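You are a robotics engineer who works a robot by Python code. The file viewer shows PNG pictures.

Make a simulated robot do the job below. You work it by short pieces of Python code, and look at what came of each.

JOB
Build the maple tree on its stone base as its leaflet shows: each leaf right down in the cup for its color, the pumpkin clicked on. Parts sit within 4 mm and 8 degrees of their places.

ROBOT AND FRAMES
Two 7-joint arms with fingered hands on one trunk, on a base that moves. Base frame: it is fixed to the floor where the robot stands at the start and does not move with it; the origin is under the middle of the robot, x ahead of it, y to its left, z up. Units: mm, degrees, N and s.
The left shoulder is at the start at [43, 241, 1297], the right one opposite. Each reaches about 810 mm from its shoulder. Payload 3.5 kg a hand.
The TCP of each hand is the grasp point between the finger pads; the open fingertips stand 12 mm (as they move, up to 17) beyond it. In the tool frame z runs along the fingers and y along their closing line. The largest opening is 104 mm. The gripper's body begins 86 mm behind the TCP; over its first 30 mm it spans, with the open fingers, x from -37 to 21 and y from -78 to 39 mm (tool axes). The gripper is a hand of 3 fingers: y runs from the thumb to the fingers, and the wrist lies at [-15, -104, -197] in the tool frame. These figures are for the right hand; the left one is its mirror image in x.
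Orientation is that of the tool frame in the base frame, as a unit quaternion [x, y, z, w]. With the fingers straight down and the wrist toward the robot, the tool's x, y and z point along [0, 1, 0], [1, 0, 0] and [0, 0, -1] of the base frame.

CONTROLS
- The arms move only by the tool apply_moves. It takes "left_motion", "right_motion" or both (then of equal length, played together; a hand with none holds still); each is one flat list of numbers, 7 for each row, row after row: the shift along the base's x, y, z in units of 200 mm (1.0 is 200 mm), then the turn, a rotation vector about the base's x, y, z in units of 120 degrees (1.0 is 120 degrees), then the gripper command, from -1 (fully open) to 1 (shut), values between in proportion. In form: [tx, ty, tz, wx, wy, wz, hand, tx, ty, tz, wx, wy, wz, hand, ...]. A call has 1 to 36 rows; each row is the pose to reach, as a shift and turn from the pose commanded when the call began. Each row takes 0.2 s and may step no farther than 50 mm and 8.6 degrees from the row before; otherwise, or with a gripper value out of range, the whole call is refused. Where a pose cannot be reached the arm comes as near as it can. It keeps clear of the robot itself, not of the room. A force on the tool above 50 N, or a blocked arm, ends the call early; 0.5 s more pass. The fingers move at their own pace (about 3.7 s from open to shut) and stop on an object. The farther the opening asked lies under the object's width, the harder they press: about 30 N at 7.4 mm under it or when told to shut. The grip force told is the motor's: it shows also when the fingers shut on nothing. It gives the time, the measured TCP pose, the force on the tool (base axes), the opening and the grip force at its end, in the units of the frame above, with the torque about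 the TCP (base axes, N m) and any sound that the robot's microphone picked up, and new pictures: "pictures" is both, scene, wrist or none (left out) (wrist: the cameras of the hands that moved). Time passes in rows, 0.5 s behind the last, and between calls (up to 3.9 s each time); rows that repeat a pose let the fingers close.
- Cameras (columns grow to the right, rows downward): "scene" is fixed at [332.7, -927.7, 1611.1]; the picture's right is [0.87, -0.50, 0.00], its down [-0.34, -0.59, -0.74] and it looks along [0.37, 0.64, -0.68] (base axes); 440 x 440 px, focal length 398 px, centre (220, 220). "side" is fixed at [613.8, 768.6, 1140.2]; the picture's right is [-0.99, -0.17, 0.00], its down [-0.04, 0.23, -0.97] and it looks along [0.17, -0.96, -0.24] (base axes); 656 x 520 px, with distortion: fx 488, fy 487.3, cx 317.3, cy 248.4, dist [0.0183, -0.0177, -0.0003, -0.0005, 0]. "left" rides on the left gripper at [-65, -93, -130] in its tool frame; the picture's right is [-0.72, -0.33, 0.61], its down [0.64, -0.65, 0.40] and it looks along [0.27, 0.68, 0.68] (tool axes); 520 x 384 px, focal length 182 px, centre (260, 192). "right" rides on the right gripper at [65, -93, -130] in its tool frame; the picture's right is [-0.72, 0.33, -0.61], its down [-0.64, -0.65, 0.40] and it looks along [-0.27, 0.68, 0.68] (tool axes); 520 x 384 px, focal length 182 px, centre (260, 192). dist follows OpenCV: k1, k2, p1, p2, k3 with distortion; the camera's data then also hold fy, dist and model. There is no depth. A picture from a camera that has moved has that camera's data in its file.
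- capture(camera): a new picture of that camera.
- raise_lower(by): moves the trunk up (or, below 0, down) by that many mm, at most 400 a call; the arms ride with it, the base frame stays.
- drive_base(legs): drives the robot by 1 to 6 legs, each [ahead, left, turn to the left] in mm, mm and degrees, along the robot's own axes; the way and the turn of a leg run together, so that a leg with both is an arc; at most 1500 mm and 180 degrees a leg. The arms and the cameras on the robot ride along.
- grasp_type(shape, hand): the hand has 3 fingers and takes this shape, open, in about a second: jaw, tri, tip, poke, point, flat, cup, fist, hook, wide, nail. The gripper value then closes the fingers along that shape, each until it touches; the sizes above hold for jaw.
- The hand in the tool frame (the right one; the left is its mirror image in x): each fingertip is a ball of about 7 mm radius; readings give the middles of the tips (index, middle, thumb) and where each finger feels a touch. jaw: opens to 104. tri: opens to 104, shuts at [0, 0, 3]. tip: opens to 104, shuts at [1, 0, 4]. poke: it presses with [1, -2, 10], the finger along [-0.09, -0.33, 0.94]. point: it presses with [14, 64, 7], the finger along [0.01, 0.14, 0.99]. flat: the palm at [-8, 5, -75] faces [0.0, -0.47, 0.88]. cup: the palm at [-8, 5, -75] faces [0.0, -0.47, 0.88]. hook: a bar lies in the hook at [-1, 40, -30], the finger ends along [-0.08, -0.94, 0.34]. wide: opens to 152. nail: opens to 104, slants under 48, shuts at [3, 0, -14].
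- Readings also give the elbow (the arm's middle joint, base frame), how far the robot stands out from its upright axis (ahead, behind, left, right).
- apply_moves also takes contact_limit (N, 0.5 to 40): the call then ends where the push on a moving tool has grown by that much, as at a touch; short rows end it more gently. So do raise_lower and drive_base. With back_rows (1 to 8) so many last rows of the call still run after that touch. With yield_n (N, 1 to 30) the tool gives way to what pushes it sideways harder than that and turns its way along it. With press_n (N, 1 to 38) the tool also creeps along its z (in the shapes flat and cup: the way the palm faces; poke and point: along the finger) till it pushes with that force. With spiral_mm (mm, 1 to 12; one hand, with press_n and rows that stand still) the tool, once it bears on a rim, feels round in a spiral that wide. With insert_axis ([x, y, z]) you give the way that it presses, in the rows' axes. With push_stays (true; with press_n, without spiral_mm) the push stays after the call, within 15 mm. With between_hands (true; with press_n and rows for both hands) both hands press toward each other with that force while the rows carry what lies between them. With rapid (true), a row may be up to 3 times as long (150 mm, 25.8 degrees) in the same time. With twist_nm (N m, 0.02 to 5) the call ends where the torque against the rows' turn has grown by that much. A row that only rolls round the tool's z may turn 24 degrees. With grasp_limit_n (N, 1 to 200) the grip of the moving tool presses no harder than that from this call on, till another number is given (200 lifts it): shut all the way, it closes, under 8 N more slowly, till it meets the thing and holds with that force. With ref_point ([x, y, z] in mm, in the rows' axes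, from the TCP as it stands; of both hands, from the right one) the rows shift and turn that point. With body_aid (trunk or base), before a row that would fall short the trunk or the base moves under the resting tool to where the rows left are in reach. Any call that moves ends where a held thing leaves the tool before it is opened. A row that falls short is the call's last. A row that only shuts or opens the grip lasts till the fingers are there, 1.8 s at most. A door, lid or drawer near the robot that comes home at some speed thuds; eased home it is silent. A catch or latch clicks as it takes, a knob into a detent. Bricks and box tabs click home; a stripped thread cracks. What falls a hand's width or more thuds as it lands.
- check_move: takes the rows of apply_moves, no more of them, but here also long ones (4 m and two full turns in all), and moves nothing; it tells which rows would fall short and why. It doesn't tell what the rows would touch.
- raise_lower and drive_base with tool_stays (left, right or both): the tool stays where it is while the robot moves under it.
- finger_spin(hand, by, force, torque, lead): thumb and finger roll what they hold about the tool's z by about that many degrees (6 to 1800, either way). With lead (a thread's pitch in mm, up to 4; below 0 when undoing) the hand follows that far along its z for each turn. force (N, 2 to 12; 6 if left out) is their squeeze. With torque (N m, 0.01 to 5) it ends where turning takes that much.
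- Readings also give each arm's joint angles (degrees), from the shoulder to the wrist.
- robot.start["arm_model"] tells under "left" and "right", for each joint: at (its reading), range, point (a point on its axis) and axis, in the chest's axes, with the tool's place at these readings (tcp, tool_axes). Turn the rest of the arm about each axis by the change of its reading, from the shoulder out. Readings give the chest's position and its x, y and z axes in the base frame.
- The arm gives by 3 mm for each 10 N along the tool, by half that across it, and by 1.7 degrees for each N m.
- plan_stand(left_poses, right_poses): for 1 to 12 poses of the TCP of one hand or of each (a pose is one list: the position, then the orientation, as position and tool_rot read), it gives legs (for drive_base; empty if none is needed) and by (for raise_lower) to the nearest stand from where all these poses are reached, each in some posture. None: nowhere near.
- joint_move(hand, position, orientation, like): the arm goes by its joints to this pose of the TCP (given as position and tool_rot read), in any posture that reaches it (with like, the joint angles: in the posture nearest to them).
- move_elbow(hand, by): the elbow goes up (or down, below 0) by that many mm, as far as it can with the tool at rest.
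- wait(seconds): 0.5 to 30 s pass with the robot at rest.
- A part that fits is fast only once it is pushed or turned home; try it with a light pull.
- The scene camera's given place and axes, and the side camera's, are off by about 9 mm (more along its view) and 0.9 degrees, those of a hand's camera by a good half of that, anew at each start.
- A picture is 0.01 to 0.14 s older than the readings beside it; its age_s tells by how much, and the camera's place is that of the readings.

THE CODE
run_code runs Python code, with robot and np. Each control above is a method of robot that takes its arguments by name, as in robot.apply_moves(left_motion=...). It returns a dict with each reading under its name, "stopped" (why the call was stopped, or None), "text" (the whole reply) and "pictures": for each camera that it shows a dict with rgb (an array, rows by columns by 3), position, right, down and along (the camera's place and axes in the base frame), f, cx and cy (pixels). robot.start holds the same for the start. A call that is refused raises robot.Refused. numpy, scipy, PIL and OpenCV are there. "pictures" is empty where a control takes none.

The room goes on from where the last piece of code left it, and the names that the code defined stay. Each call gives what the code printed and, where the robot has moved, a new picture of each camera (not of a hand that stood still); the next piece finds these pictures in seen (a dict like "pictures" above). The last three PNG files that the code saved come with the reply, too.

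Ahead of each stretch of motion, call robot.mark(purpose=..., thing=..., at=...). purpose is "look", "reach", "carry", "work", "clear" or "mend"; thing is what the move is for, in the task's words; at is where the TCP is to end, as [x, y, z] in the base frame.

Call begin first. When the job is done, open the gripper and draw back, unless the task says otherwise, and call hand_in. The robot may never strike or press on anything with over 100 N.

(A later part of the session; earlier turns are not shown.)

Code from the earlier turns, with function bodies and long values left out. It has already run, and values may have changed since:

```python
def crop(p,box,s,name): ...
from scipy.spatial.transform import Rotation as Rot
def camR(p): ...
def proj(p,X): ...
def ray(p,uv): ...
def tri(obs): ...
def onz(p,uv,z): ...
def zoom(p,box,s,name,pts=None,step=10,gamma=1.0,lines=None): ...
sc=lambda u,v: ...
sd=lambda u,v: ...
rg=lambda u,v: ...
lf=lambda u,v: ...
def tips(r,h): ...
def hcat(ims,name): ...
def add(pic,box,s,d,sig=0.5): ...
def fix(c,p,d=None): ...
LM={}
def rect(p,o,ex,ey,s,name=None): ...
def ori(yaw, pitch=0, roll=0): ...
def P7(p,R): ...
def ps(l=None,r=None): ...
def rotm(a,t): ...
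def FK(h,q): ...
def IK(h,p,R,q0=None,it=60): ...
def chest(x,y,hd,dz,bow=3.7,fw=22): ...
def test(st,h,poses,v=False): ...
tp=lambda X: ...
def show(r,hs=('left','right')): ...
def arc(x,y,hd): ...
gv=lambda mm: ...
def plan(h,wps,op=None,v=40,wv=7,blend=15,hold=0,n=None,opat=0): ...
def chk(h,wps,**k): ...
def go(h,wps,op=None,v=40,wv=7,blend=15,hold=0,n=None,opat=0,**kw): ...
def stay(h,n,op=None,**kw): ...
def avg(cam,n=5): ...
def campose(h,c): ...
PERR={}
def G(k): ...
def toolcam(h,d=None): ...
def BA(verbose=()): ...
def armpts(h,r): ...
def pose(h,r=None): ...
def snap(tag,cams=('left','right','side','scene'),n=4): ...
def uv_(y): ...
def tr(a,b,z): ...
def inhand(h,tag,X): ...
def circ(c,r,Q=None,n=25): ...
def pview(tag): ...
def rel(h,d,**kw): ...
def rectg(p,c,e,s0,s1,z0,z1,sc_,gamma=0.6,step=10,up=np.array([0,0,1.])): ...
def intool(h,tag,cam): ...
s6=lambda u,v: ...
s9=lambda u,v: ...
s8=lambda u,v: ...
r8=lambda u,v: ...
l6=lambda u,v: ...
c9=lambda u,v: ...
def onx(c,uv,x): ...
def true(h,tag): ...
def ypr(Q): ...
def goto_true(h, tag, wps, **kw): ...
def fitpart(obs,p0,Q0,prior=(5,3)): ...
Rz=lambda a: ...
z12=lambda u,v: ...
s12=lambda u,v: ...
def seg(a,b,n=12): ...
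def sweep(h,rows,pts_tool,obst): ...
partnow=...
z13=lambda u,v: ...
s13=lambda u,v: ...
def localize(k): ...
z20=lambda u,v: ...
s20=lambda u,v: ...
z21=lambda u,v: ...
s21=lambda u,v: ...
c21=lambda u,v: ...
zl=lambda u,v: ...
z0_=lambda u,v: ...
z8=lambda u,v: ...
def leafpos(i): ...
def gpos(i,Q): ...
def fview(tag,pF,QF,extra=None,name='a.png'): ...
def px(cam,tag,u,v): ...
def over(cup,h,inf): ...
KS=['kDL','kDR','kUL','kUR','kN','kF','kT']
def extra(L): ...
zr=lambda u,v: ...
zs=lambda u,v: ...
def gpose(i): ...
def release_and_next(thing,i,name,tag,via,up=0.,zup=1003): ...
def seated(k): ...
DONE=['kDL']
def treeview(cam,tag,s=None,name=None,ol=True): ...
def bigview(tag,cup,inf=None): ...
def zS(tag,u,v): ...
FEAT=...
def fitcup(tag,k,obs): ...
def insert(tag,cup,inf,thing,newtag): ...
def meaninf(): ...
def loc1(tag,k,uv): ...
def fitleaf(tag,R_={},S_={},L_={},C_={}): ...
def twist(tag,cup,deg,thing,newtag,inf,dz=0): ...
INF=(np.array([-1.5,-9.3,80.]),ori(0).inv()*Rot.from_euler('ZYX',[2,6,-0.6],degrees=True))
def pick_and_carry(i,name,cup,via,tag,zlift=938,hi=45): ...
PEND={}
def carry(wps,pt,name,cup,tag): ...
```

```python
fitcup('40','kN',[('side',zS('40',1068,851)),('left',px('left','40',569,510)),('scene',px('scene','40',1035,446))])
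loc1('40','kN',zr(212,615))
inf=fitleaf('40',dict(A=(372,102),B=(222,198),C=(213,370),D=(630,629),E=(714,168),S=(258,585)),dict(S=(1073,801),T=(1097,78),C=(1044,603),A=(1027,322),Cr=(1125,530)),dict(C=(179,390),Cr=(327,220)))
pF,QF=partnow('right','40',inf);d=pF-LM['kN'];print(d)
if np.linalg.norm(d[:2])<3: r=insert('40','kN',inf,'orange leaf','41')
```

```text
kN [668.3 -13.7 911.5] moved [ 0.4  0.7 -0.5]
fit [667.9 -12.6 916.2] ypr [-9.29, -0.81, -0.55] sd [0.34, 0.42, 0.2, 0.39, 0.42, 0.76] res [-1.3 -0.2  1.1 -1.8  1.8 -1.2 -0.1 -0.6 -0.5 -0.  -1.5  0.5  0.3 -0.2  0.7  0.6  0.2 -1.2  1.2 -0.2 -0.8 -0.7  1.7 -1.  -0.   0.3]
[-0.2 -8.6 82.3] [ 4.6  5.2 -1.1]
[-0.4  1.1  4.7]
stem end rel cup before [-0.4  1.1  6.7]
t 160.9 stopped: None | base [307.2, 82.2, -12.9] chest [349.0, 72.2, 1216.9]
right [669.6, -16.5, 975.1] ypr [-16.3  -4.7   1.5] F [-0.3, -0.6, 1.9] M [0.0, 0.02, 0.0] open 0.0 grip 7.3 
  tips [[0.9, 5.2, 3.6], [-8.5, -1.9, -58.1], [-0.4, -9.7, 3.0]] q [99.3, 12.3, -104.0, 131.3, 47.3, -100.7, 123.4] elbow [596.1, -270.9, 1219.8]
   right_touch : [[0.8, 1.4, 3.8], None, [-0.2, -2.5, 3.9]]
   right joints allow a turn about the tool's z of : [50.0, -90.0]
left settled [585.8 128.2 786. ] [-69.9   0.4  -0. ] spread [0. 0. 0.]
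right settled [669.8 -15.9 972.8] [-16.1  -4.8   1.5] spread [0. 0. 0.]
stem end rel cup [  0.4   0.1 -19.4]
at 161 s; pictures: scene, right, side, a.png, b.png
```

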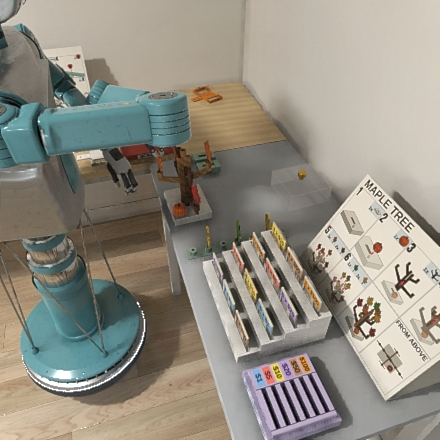

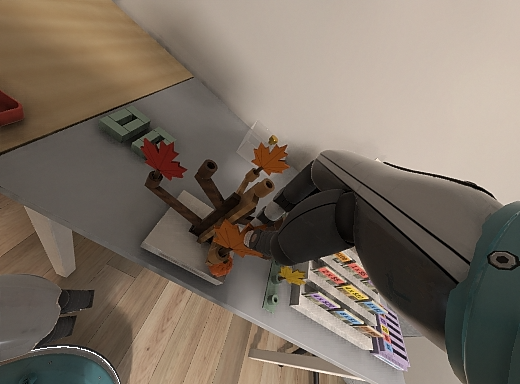

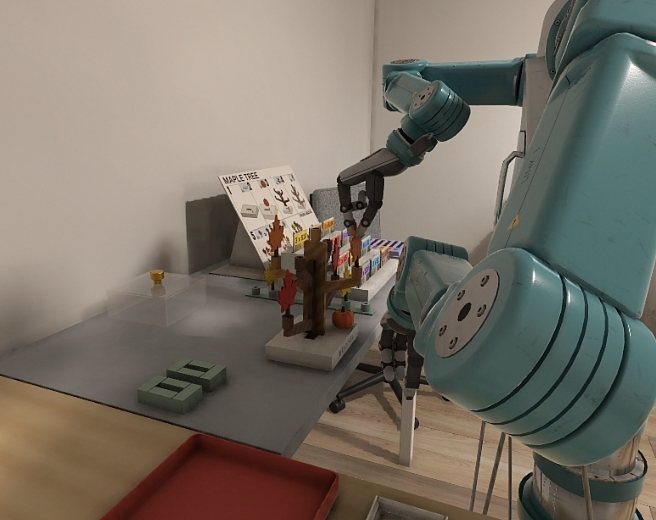

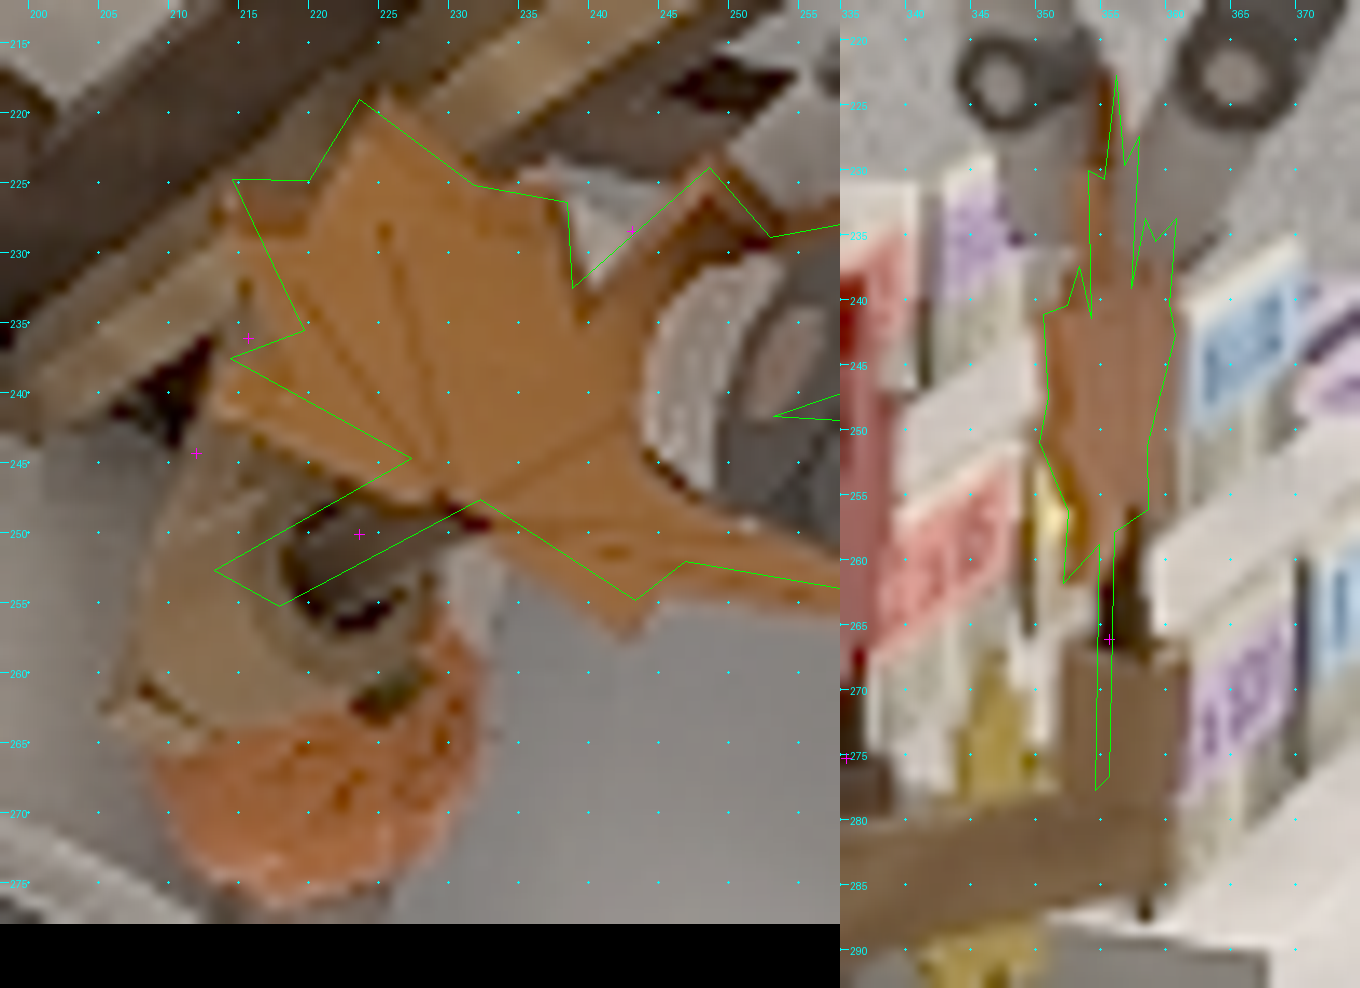

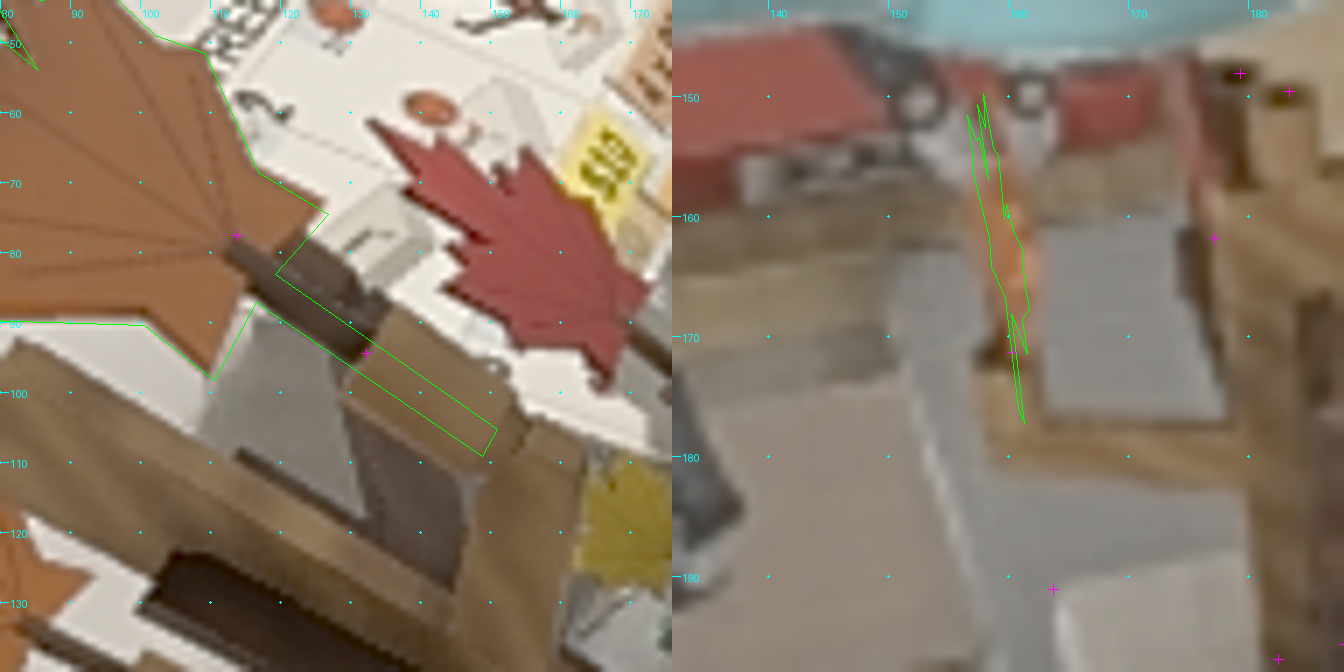

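```python
INF=(np.array([-1.0,-9.0,80.5]),ori(0).inv()*Rot.from_euler('ZYX',[4,5.6,-0.7],degrees=True));DONE.append('kN')
r=release_and_next('orange leaf',6,'yellow leaf','42',[(tr(20,-110,1018),None)],zup=1024)
hcat([treeview('left','42',4),treeview('scene','42',7)],'b.png')
```

```text
every row is in reach
right fingertips at the last pose, as now bent (base frame): [[885.0, -275.0, 830.0], [868.0, -280.0, 891.0], [872.0, -270.0, 829.0]]
t 162.4 stopped: None | base [307.2, 82.2, -12.9] chest [349.1, 72.2, 1216.9]
right [670.7, -15.4, 973.9] ypr [-16.2  -4.7   1.3] F [0.4, -0.1, 0.0] M [0.04, 0.01, -0.02] open 22.2 grip 0.2 
  tips [[0.0, 17.4, 4.6], [-8.9, -3.2, -48.0], [0.5, -17.8, 3.0]] q [99.3, 12.3, -104.1, 131.3, 47.2, -100.6, 123.4] elbow [596.1, -270.9, 1219.8]
   left_mean force : [0.42, -0.16, 0.02]
   right_mean force : [-0.27, 0.06, 0.65]
   right joints allow a turn about the tool's z of : [50.0, -90.0]
t 165.9 stopped: None | base [307.2, 82.2, -12.9] chest [347.8, 72.0, 1217.6]
right [879.4, -274.7, 866.3] ypr [-24.3  -6.1   1.1] F [0.7, -1.1, -0.1] M [0.0, -0.03, 0.0] open 22.1 grip 0.0 
  tips [[0.7, 17.1, 3.6], [-9.1, -3.1, -46.7], [0.5, -17.8, 3.0]] q [88.9, 33.6, -109.6, 80.8, 38.3, -51.4, 87.7] elbow [535.0, -366.1, 1170.2]
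   right joints allow a turn about the tool's z of : [80.0, -30.0]
left settled [585.8 128.1 786.1] [-69.9   0.4  -0. ] spread [0. 0. 0.]
right settled [ 879.5 -274.3  866.5] [-24.3  -6.1   1.3] spread [0. 0. 0.]
at 166 s; pictures: scene, right, side, a.png, b.png
```

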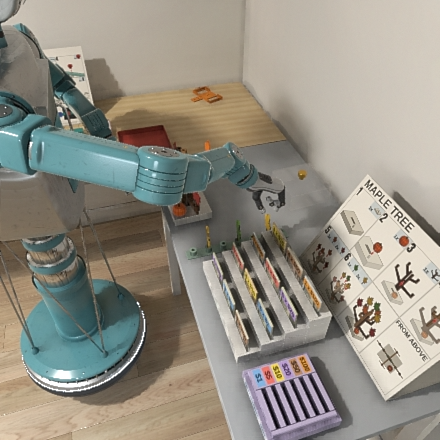

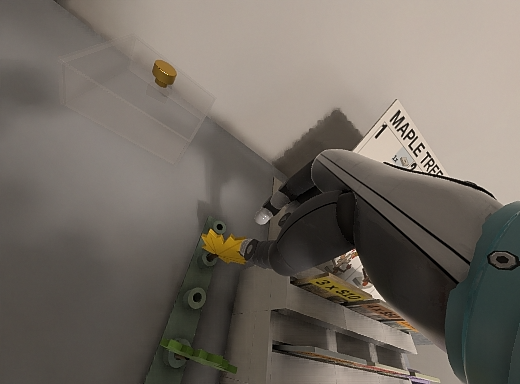

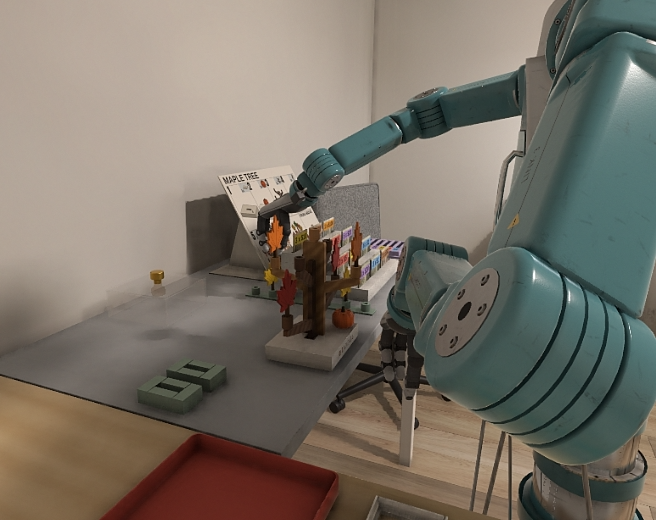

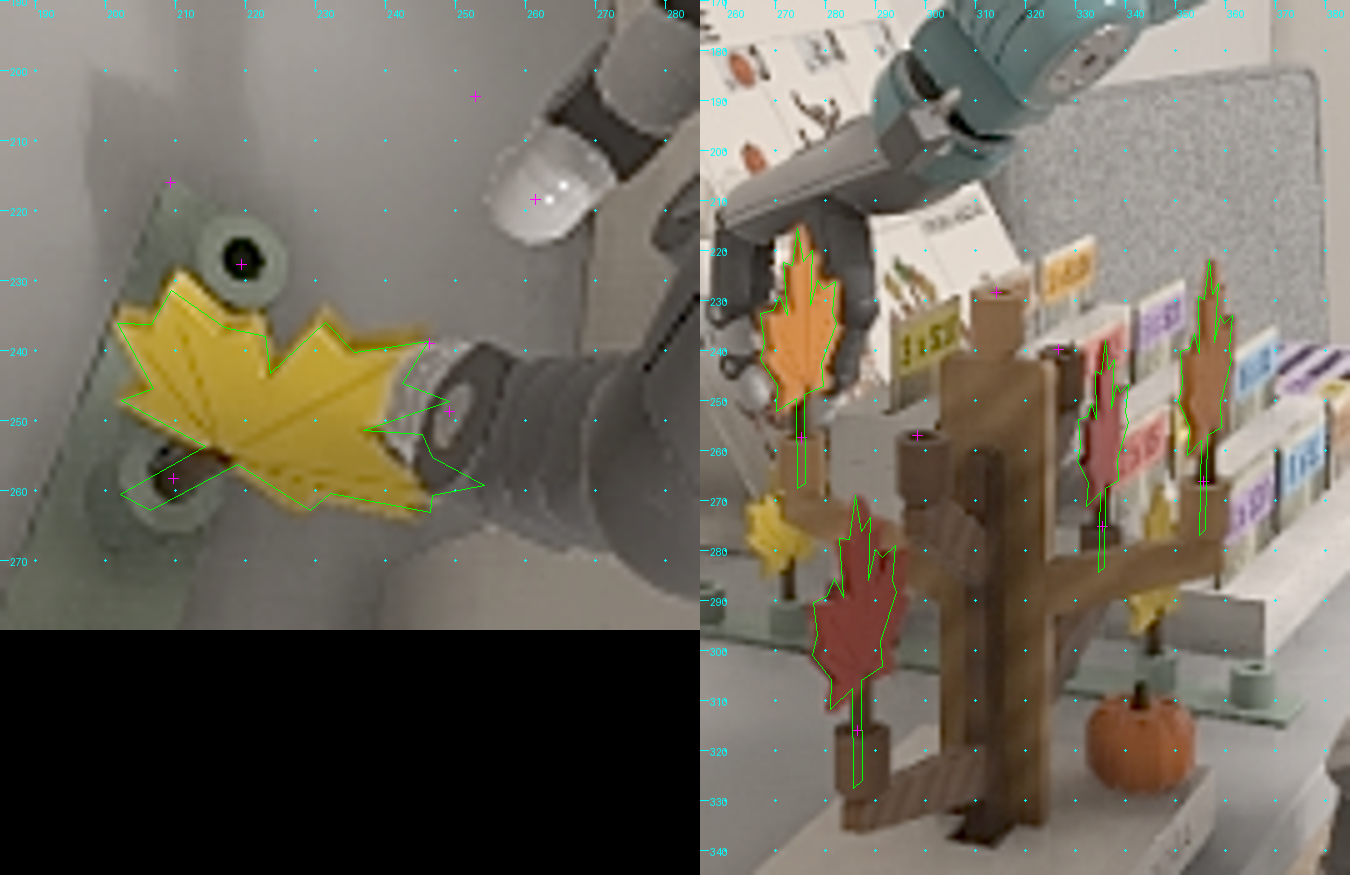

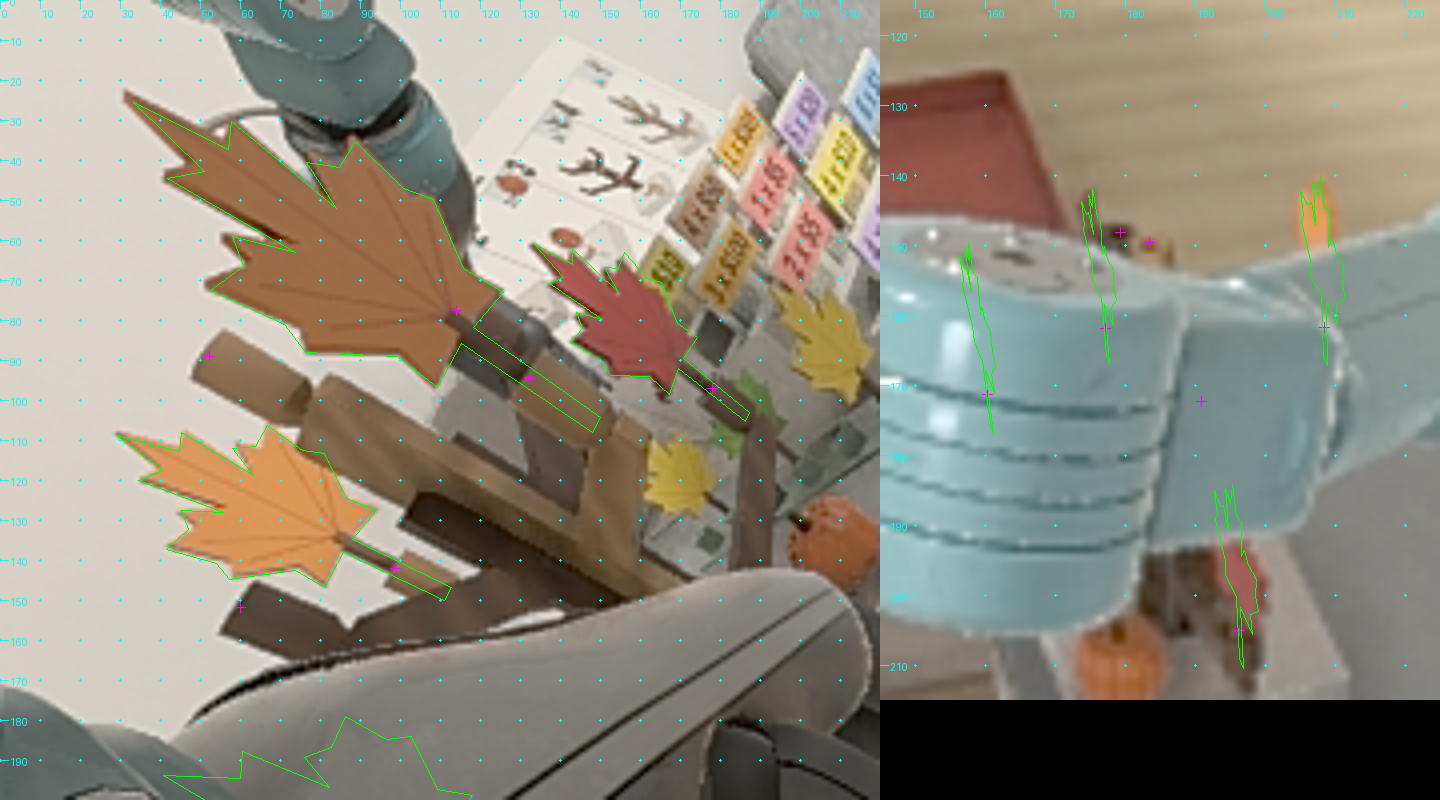

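```python
r=pick_and_carry(6,'yellow leaf','kUL',[tr(55,-110,1060),tr(25,10,1075)],'43',zlift=925,hi=42)
```

```text
every row is in reach
right fingertips at the last pose, as now bent (base frame): [[773.0, 29.0, 993.0], [747.0, 27.0, 1042.0], [740.0, 39.0, 991.0]]
t 167.3 stopped: None | base [307.2, 82.2, -12.9] chest [347.7, 72.1, 1218.0]
right [878.8, -273.4, 834.1] ypr [-25.   -5.6   1.2] F [0.7, 0.2, -0.3] M [0.03, -0.01, -0.02] open 22.1 grip 0.1 
  tips [[0.7, 17.1, 3.6], [-9.1, -3.1, -46.7], [0.5, -17.8, 3.0]] q [85.4, 31.0, -110.8, 75.9, 36.3, -48.5, 90.0] elbow [542.6, -354.3, 1152.0]
   right joints allow a turn about the tool's z of : [70.0, -30.0]
t 169.0 stopped: None | base [307.2, 82.2, -12.9] chest [347.8, 72.0, 1218.0]
right [878.8, -273.6, 834.0] ypr [-25.   -5.6   1.2] F [0.7, 0.5, 1.1] M [0.02, 0.0, 0.0] open 2.0 grip 7.4 
  tips [[0.8, 6.1, 4.5], [-7.9, -3.5, -52.7], [-0.6, -8.1, 1.9]] q [85.4, 31.0, -110.8, 75.9, 36.3, -48.5, 89.9] elbow [542.6, -354.3, 1152.0]
   left_mean force : [-0.21, -0.05, 0.12]
   right_mean force : [-0.11, -0.02, 0.17]
   right_touch : [[1.0, 1.6, 4.1], None, [1.4, -1.5, 2.8]]
   right joints allow a turn about the tool's z of : [70.0, -30.0]
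t 173.2 stopped: None | base [307.2, 82.2, -12.9] chest [348.9, 73.0, 1218.9]
right [759.0, 34.6, 1023.9] ypr [-15.4  -5.2   1.2] F [0.4, 0.7, -0.1] M [0.0, 0.03, 0.01] open 2.0 grip 7.2 
  tips [[1.1, 6.7, 4.8], [-8.2, -3.0, -57.9], [-0.6, -8.1, 1.9]] q [107.8, 3.4, -101.0, 108.2, 56.7, -89.3, 110.7] elbow [607.8, -222.8, 1270.2]
   right_touch : [[1.1, 1.6, 3.8], None, [0.9, -1.8, 2.6]]
   right joints allow a turn about the tool's z of : [90.0, -200.0]
left settled [585.8 128.2 786. ] [-69.9   0.4  -0. ] spread [0. 0. 0.]
right settled [ 759.5   35.2 1021.6] [-15.4  -5.2   1.3] spread [0. 0. 0.]
at 173 s; pictures: scene, right, side, a.png, b.png
```

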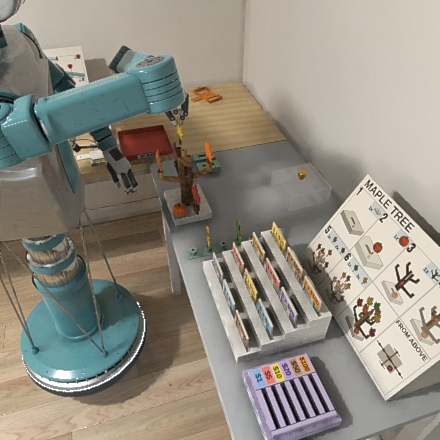

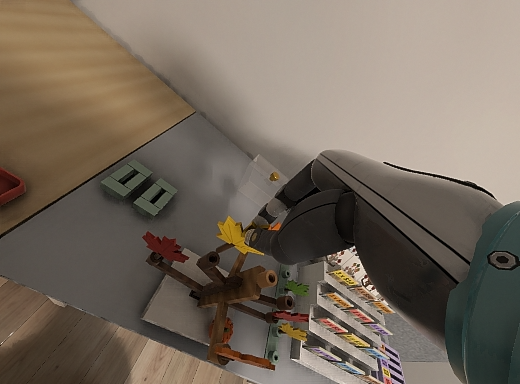

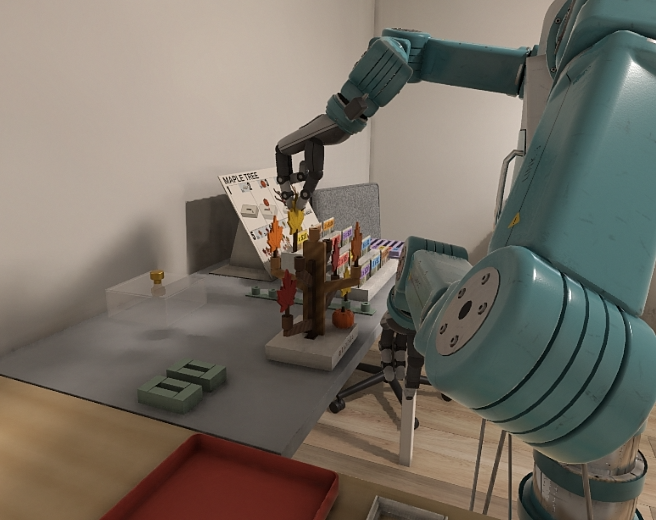

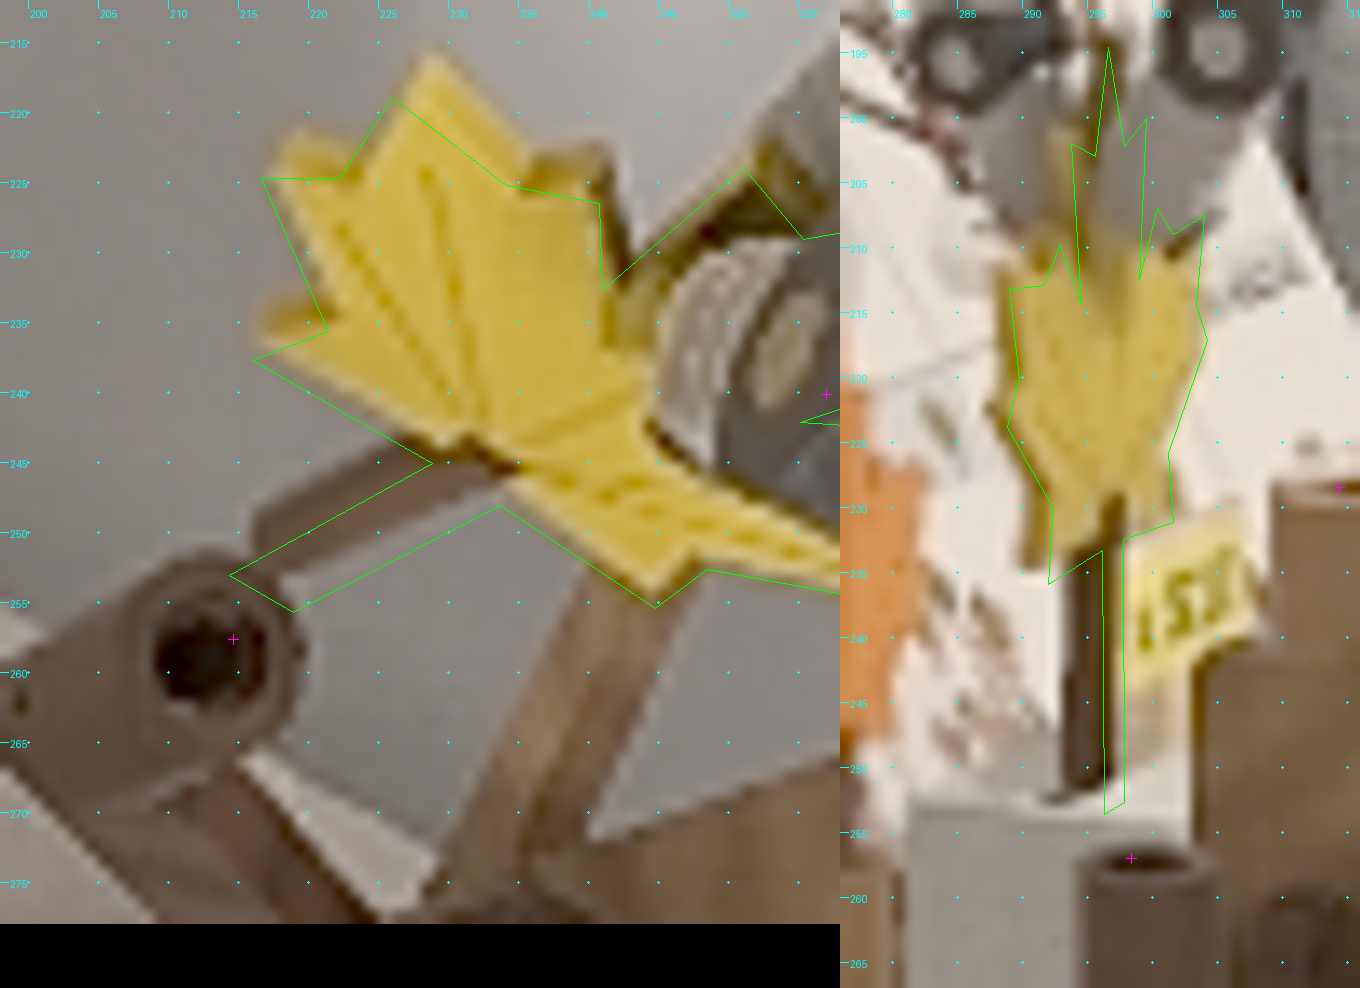

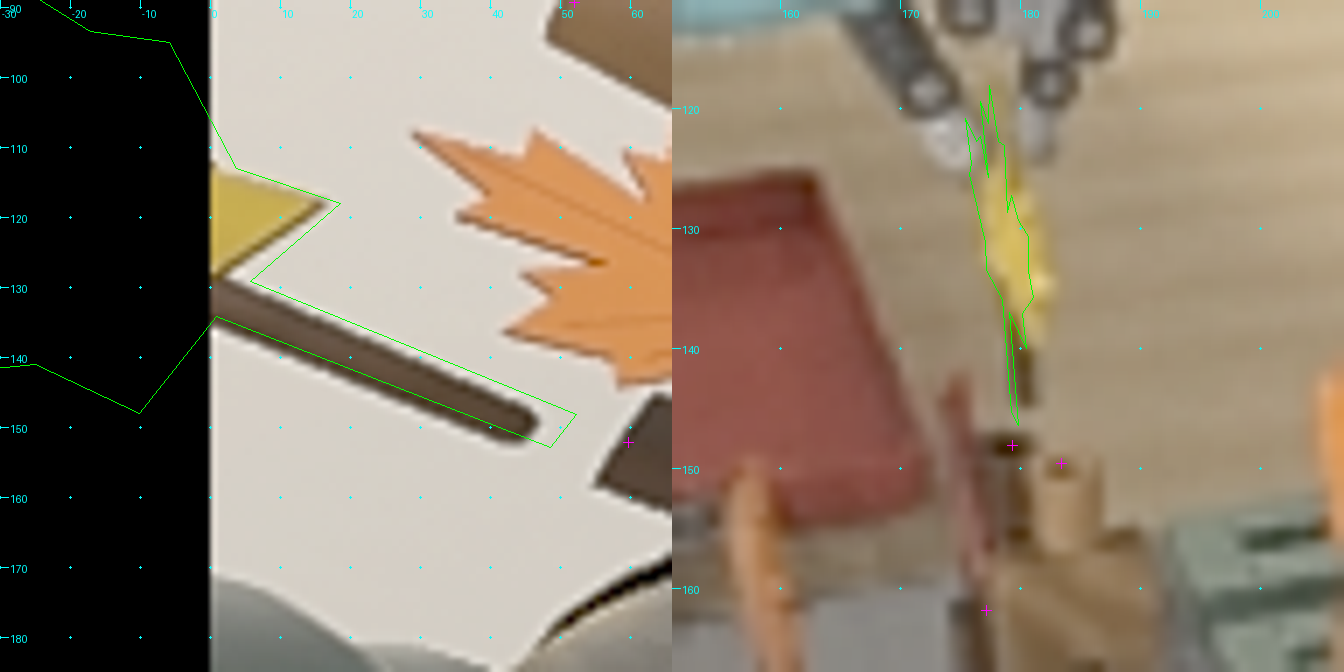

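```python
print(fitcup('43','kUL',[('side',zS('43',1148,862)),('left',px('left','43',625,441)),('scene',px('scene','43',1008,446))]))
print(loc1('43','kUL',zr(219,650)))
inf=fitleaf('43',dict(A=(431,55),B=(277,152),C=(258,325),D=(655,608),E=(765,145),S=(277,545)),dict(S=(1087,790),T=(1108,35),C=(1033,571),A=(995,262),Cr=(1175,505)),dict(S=(532,428),Cr=(326,203)))
```

```text
kUL [754.7  36.  936.2] moved [-1.6  0.8  0.2]
None
None
fit [761.   37.  942.7] ypr [-12.89, -1.44, 1.23] sd [0.35, 0.41, 0.2, 0.39, 0.42, 0.85] res [-1.1  0.8  0.9 -1.5  1.4 -0.7  0.2 -0.2  0.5  0.4 -0.5  0.8  1.1  0.5  0.6 -0.8 -0.5 -1.1  0.6  0.7 -1.8  0.6  1.7  1.5 -1.5 -0.4]
[ 0.6 -6.  78.7] [2.4 3.8 0.2]
at 173 s; pictures: none, as the robot has not moved
```

```python
r=insert('43','kUL',inf,'yellow leaf','44')
print(r['text'][:700])
```

```text
stem end rel cup before [6.3 1.  8.5]
t 175.7 stopped: None | base [307.2, 82.2, -12.9] chest [349.0, 72.9, 1218.5]
right [754.2, 34.2, 996.8] ypr [-14.3  -3.9  -0.2] F [-0.3, 0.1, 1.2] M [-0.01, -0.02, -0.04] open 2.0 grip 6.4 
  tips [[1.1, 6.7, 4.8], [-8.2, -3.0, -57.9], [-0.6, -8.1, 1.9]] q [106.1, 2.3, -103.9, 107.5, 55.9, -87.7, 111.0] elbow [610.2, -217.9, 1258.0]
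   right_touch : [[0.7, 2.0, 4.3], None, [0.7, -1.5, 2.4]]
   right joints allow a turn about the tool's z of : [90.0, -200.0]
left settled [585.8 128.3 786. ] [-69.9   0.4  -0. ] spread [0. 0. 0.]
right settled [754.6  35.7 994.7] [-14.4  -3.9  -0.2] spread [0. 0. 0.]
stem end rel cup [ -0.7   0.1 -18.4]
t: 175.7
left_position: [584.9, 127.2, 783.9]
left_tool_rot: [0.985, 0.174, 0.0, -0.002]
left_contact_force: [-0.8, -0.2, 0.1]
left_moment: [0.03, 0.0, 0.0]
left_opening: 34.9
left_grip_force: 0.0
left_shape: jaw
left_fingertips: [[-6.2, 25.9, 3.9], [11.3, 24.4, 4.0], [-0.2, -26.1, 3.1]]
left_joint angles: [19.5, 51.9, -66.7, 133.4, 19.0, -52.8, 19.5]
left_elbow: [527.0, 505.0, 1016.1]
right_position: [754.2, 34.2, 996.8]
right_tool_rot: [0.789, 0.613, 0.019, 0.028]
right_contact_force: [-0.3, 0.1, 1.2]
right_moment: [-0.01, -0.02, -0.04]
right_opening: 2.0
right_grip_force: 6.4
right_shape: tip
right_fingertips: [[1.1, 6.7, 4.8], [-8.2, -3.0, -57.9], [-0.6, -8.1, 1.9]]
right_touch: [[0.7, 2
at 176 s; pictures: scene, right, side, a.png, b.png
```

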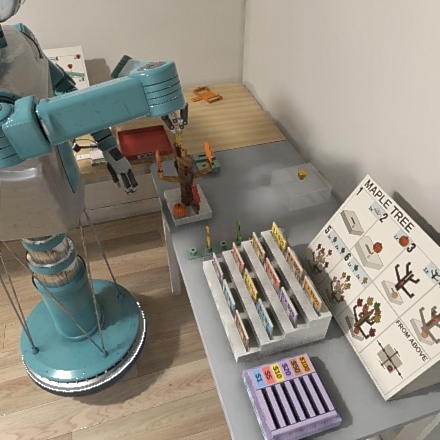

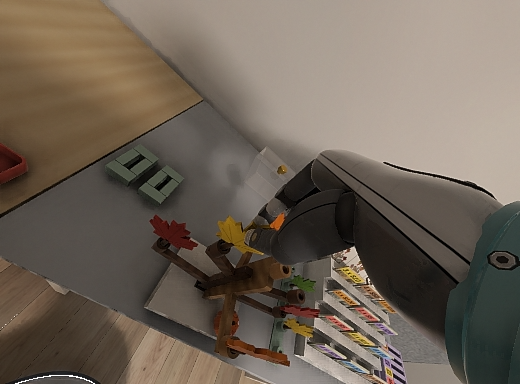

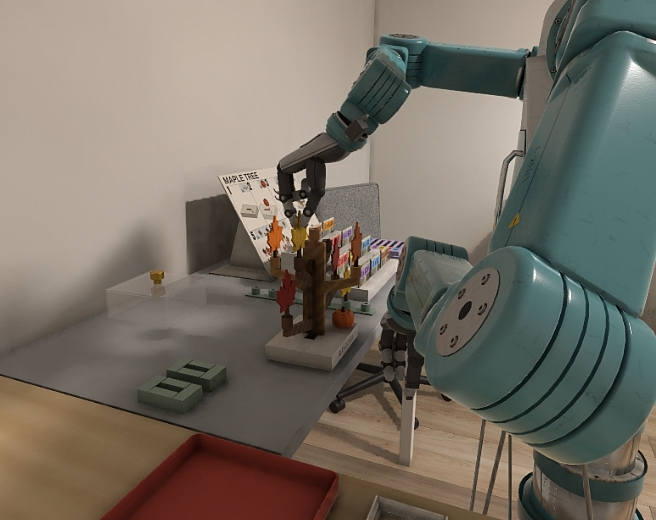

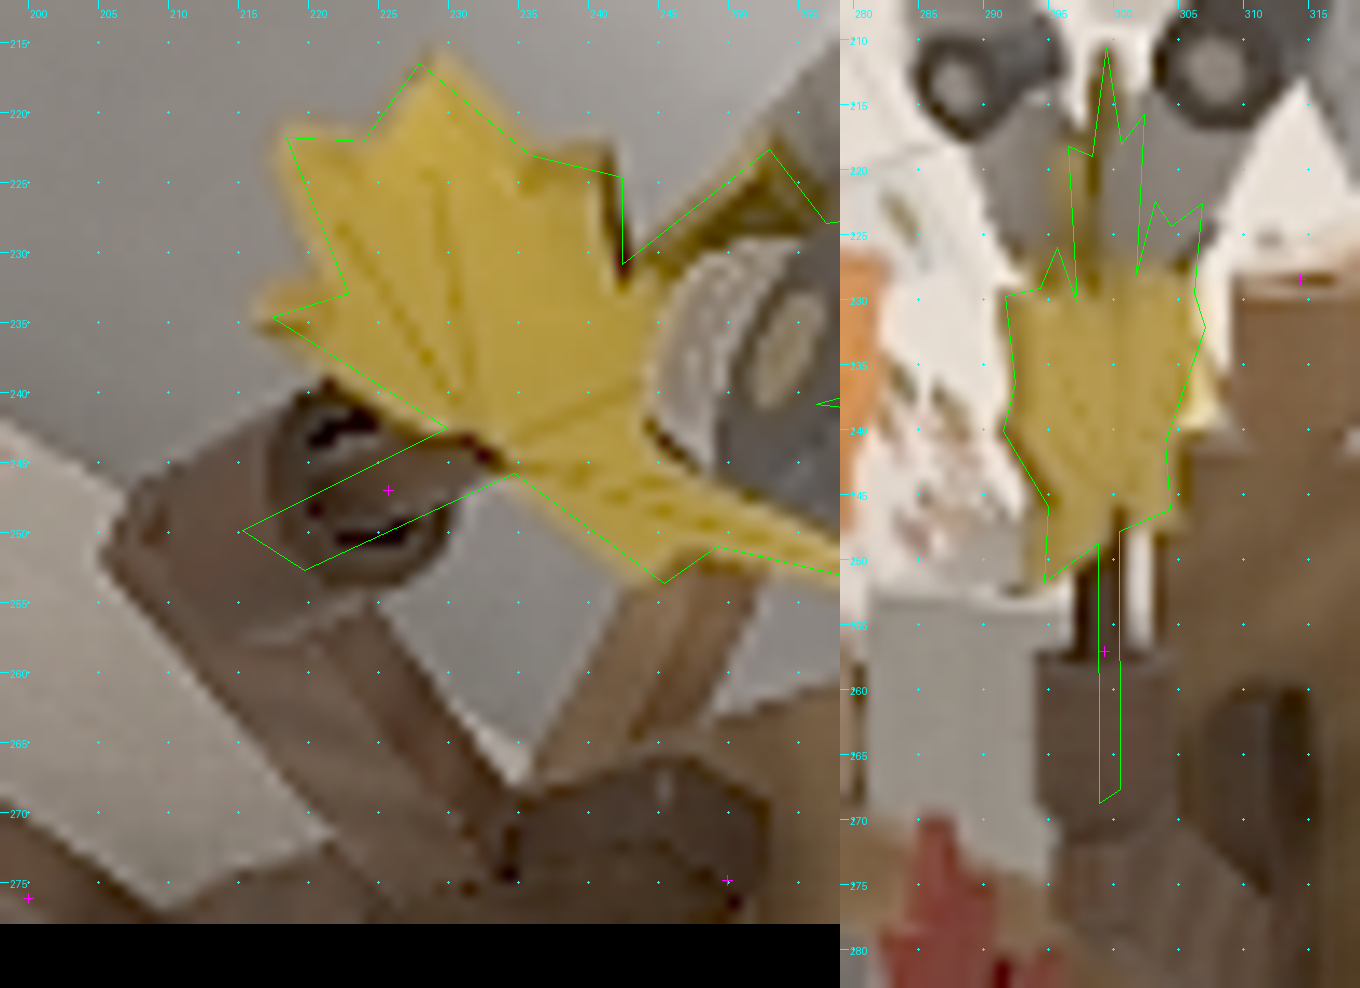

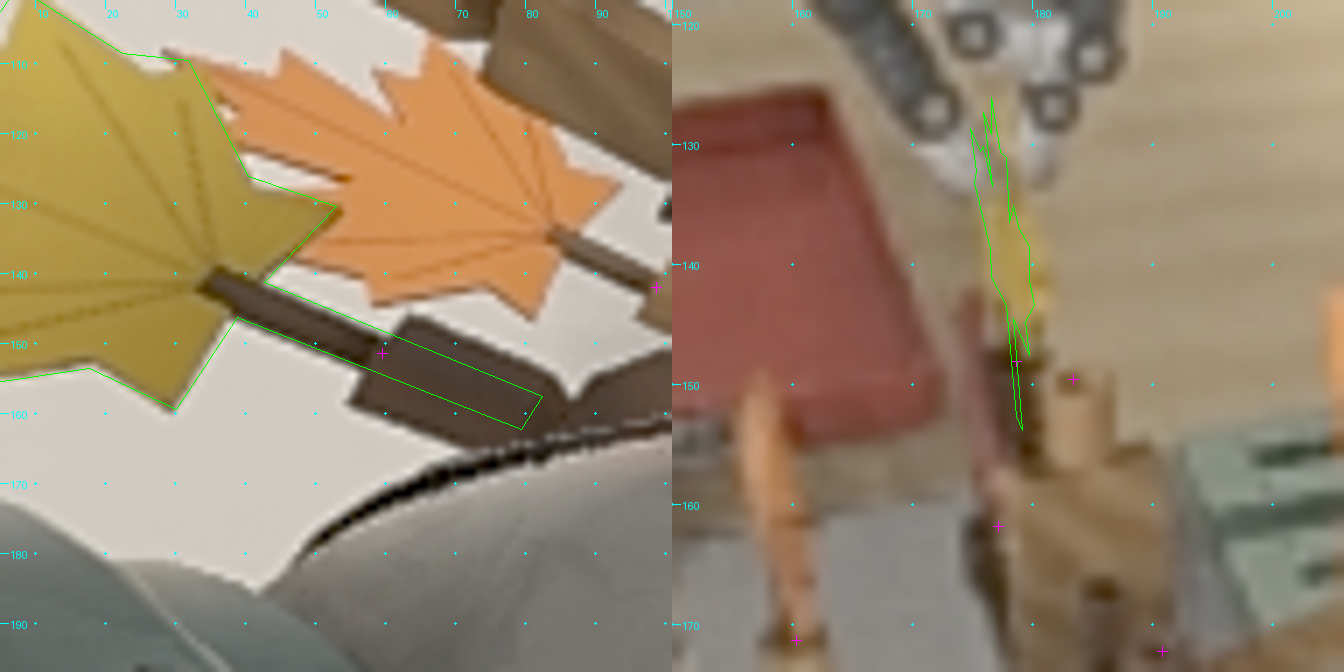

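```python
loc1('44','kUL',zr(366,490))
inf2=fitleaf('44',dict(A=(440,47),B=(272,128),C=(250,308),D=(655,598),E=(765,143)),dict(T=(1103,40),C=(1035,590),A=(995,285),Cr=(1180,522)),dict(Cr=(175,412),C=(343,207),M=(375,352)))
print(FEAT)
print(gpose(2),gpose(4), leafpos(2), leafpos(4))
print(pose('right'))
for k in KS: print(k,LM[k])
```

```text
fit [758.9  27.7 916.3] ypr [10.07, 3.11, -5.52] sd [0.67, 0.51, 0.22, 0.48, 0.63, 0.74] res [ -5.9   9.5  -0.5  10.6   4.9   5.7   8.5 -14.3  -2.   -3.9 -10.3   1.1   4.5  -0.8   7.4   5.  -16.8  -6.6  33.8 -44.5 -31.   43.2   3.6  -2.3]
[-5.3  0.4 79.2] [24.6  6.6 -3.6]
{'A': (0, 30, 71), 'B': (0, 31, 55), 'C': (0, 19.5, 34), 'D': (-2, -19.5, 34), 'E': (0, 11.5, 85.5), 'S': (0, 0, 2), 'T': (0, 0, 95.5), 'Cr': (0, -19.5, 34), 'Ar': (0, -30, 71), 'Br': (0, -31, 55), 'M': (0, 0, 20.5)}
(array([ 705.6, -232.1,  833.6]), Rotation.from_matrix(array([[ 0.4,  0.9,  0.1],
                            [ 0.9, -0.4, -0. ],
                            [ 0. ,  0.1, -1. ]]))) (array([ 793.2, -253.3,  833.6]), Rotation.from_matrix(array([[ 0.4,  0.9,  0.1],
                            [ 0.9, -0.4, -0. ],
                            [ 0. ,  0.1, -1. ]]))) [ 704.4 -231.6    0. ] [ 792.  -252.8    0. ]
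(array([754.4,  34.9, 995.7]), Rotation.from_matrix(array([[ 0.2,  1. ,  0.1],
                            [ 1. , -0.2, -0. ],
                            [-0. ,  0.1, -1. ]])))
kDL [765.7  83.5 853.9]
kDR [ 717.6 -141.7  853.9]
kUL [754.7  36.  936.2]
kUR [729. -94. 936.]
kN [668.3 -13.7 911.5]
kF [814.1 -43.  911.9]
kT [741.2 -27.9 970.4]
at 176 s; pictures: none, as the robot has not moved
```

```python
inf2=fitleaf('44',dict(A=(440,47),B=(272,128),C=(250,308),D=(655,598),E=(765,143)),dict(T=(1103,40),C=(1035,590),A=(995,285),Cr=(1180,522)),dict(C=(175,412),Cr=(343,207),M=(375,352)))
```

```text
fit [753.7  36.6 915.7] ypr [-13.31, 1.0, 0.79] sd [0.7, 0.54, 0.21, 0.5, 0.69, 0.85] res [-1.6  0.3  1.4 -0.3  1.3  0.3 -1.7  1.2  0.6 -0.2 -0.3  0.9  0.7 -1.6  0.3  0.7 -1.1 -1.4 -0.4 -0.  -0.8  0.4  1.4  0.8]
[ 2.  -6.9 79.3] [1.1 4.9 1.1]
at 176 s; pictures: none, as the robot has not moved
```

```python
DONE.append('kUL')
r=release_and_next('yellow leaf',2,'yellow leaf','45',via=[(tr(10,-172,1030),None)],zup=1040)
```

```text
every row is in reach
right fingertips at the last pose, as now bent (base frame): [[712.0, -235.0, 831.0], [693.0, -238.0, 891.0], [698.0, -230.0, 831.0]]
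t 177.6 stopped: None | base [307.2, 82.2, -12.9] chest [349.0, 72.9, 1218.4]
right [754.1, 34.1, 996.5] ypr [-14.3  -3.9  -0.2] F [0.0, -0.1, -0.6] M [-0.02, -0.01, -0.03] open 20.3 grip 0.1 
  tips [[0.7, 16.9, 4.5], [-9.4, -5.1, -48.6], [-0.5, -18.5, 2.9]] q [106.1, 2.3, -104.0, 107.5, 55.9, -87.7, 111.0] elbow [610.2, -217.9, 1258.0]
   left_mean force : [-0.14, -0.12, -0.04]
   right_mean force : [-0.12, -0.16, 0.23]
   right joints allow a turn about the tool's z of : [90.0, -200.0]
t 181.0 stopped: None | base [307.2, 82.2, -12.9] chest [349.0, 72.8, 1216.7]
right [705.4, -232.9, 866.3] ypr [-25.7  -5.4   1.1] F [-0.3, 0.4, 0.0] M [0.02, 0.03, 0.0] open 20.4 grip 0.0 
  tips [[0.7, 16.9, 4.5], [-8.8, -3.5, -46.4], [-0.5, -18.5, 2.9]] q [90.4, 49.2, -118.6, 125.2, 21.5, -74.8, 110.8] elbow [474.2, -421.8, 1177.8]
   right joints allow a turn about the tool's z of : [90.0, -60.0]
left settled [585.9 128.2 786. ] [-69.9   0.4  -0. ] spread [0. 0. 0.]
right settled [ 704.4 -232.4  865.2] [-25.5  -5.3   1.2] spread [0. 0. 0.]
at 181 s; pictures: scene, right, side, a.png
```

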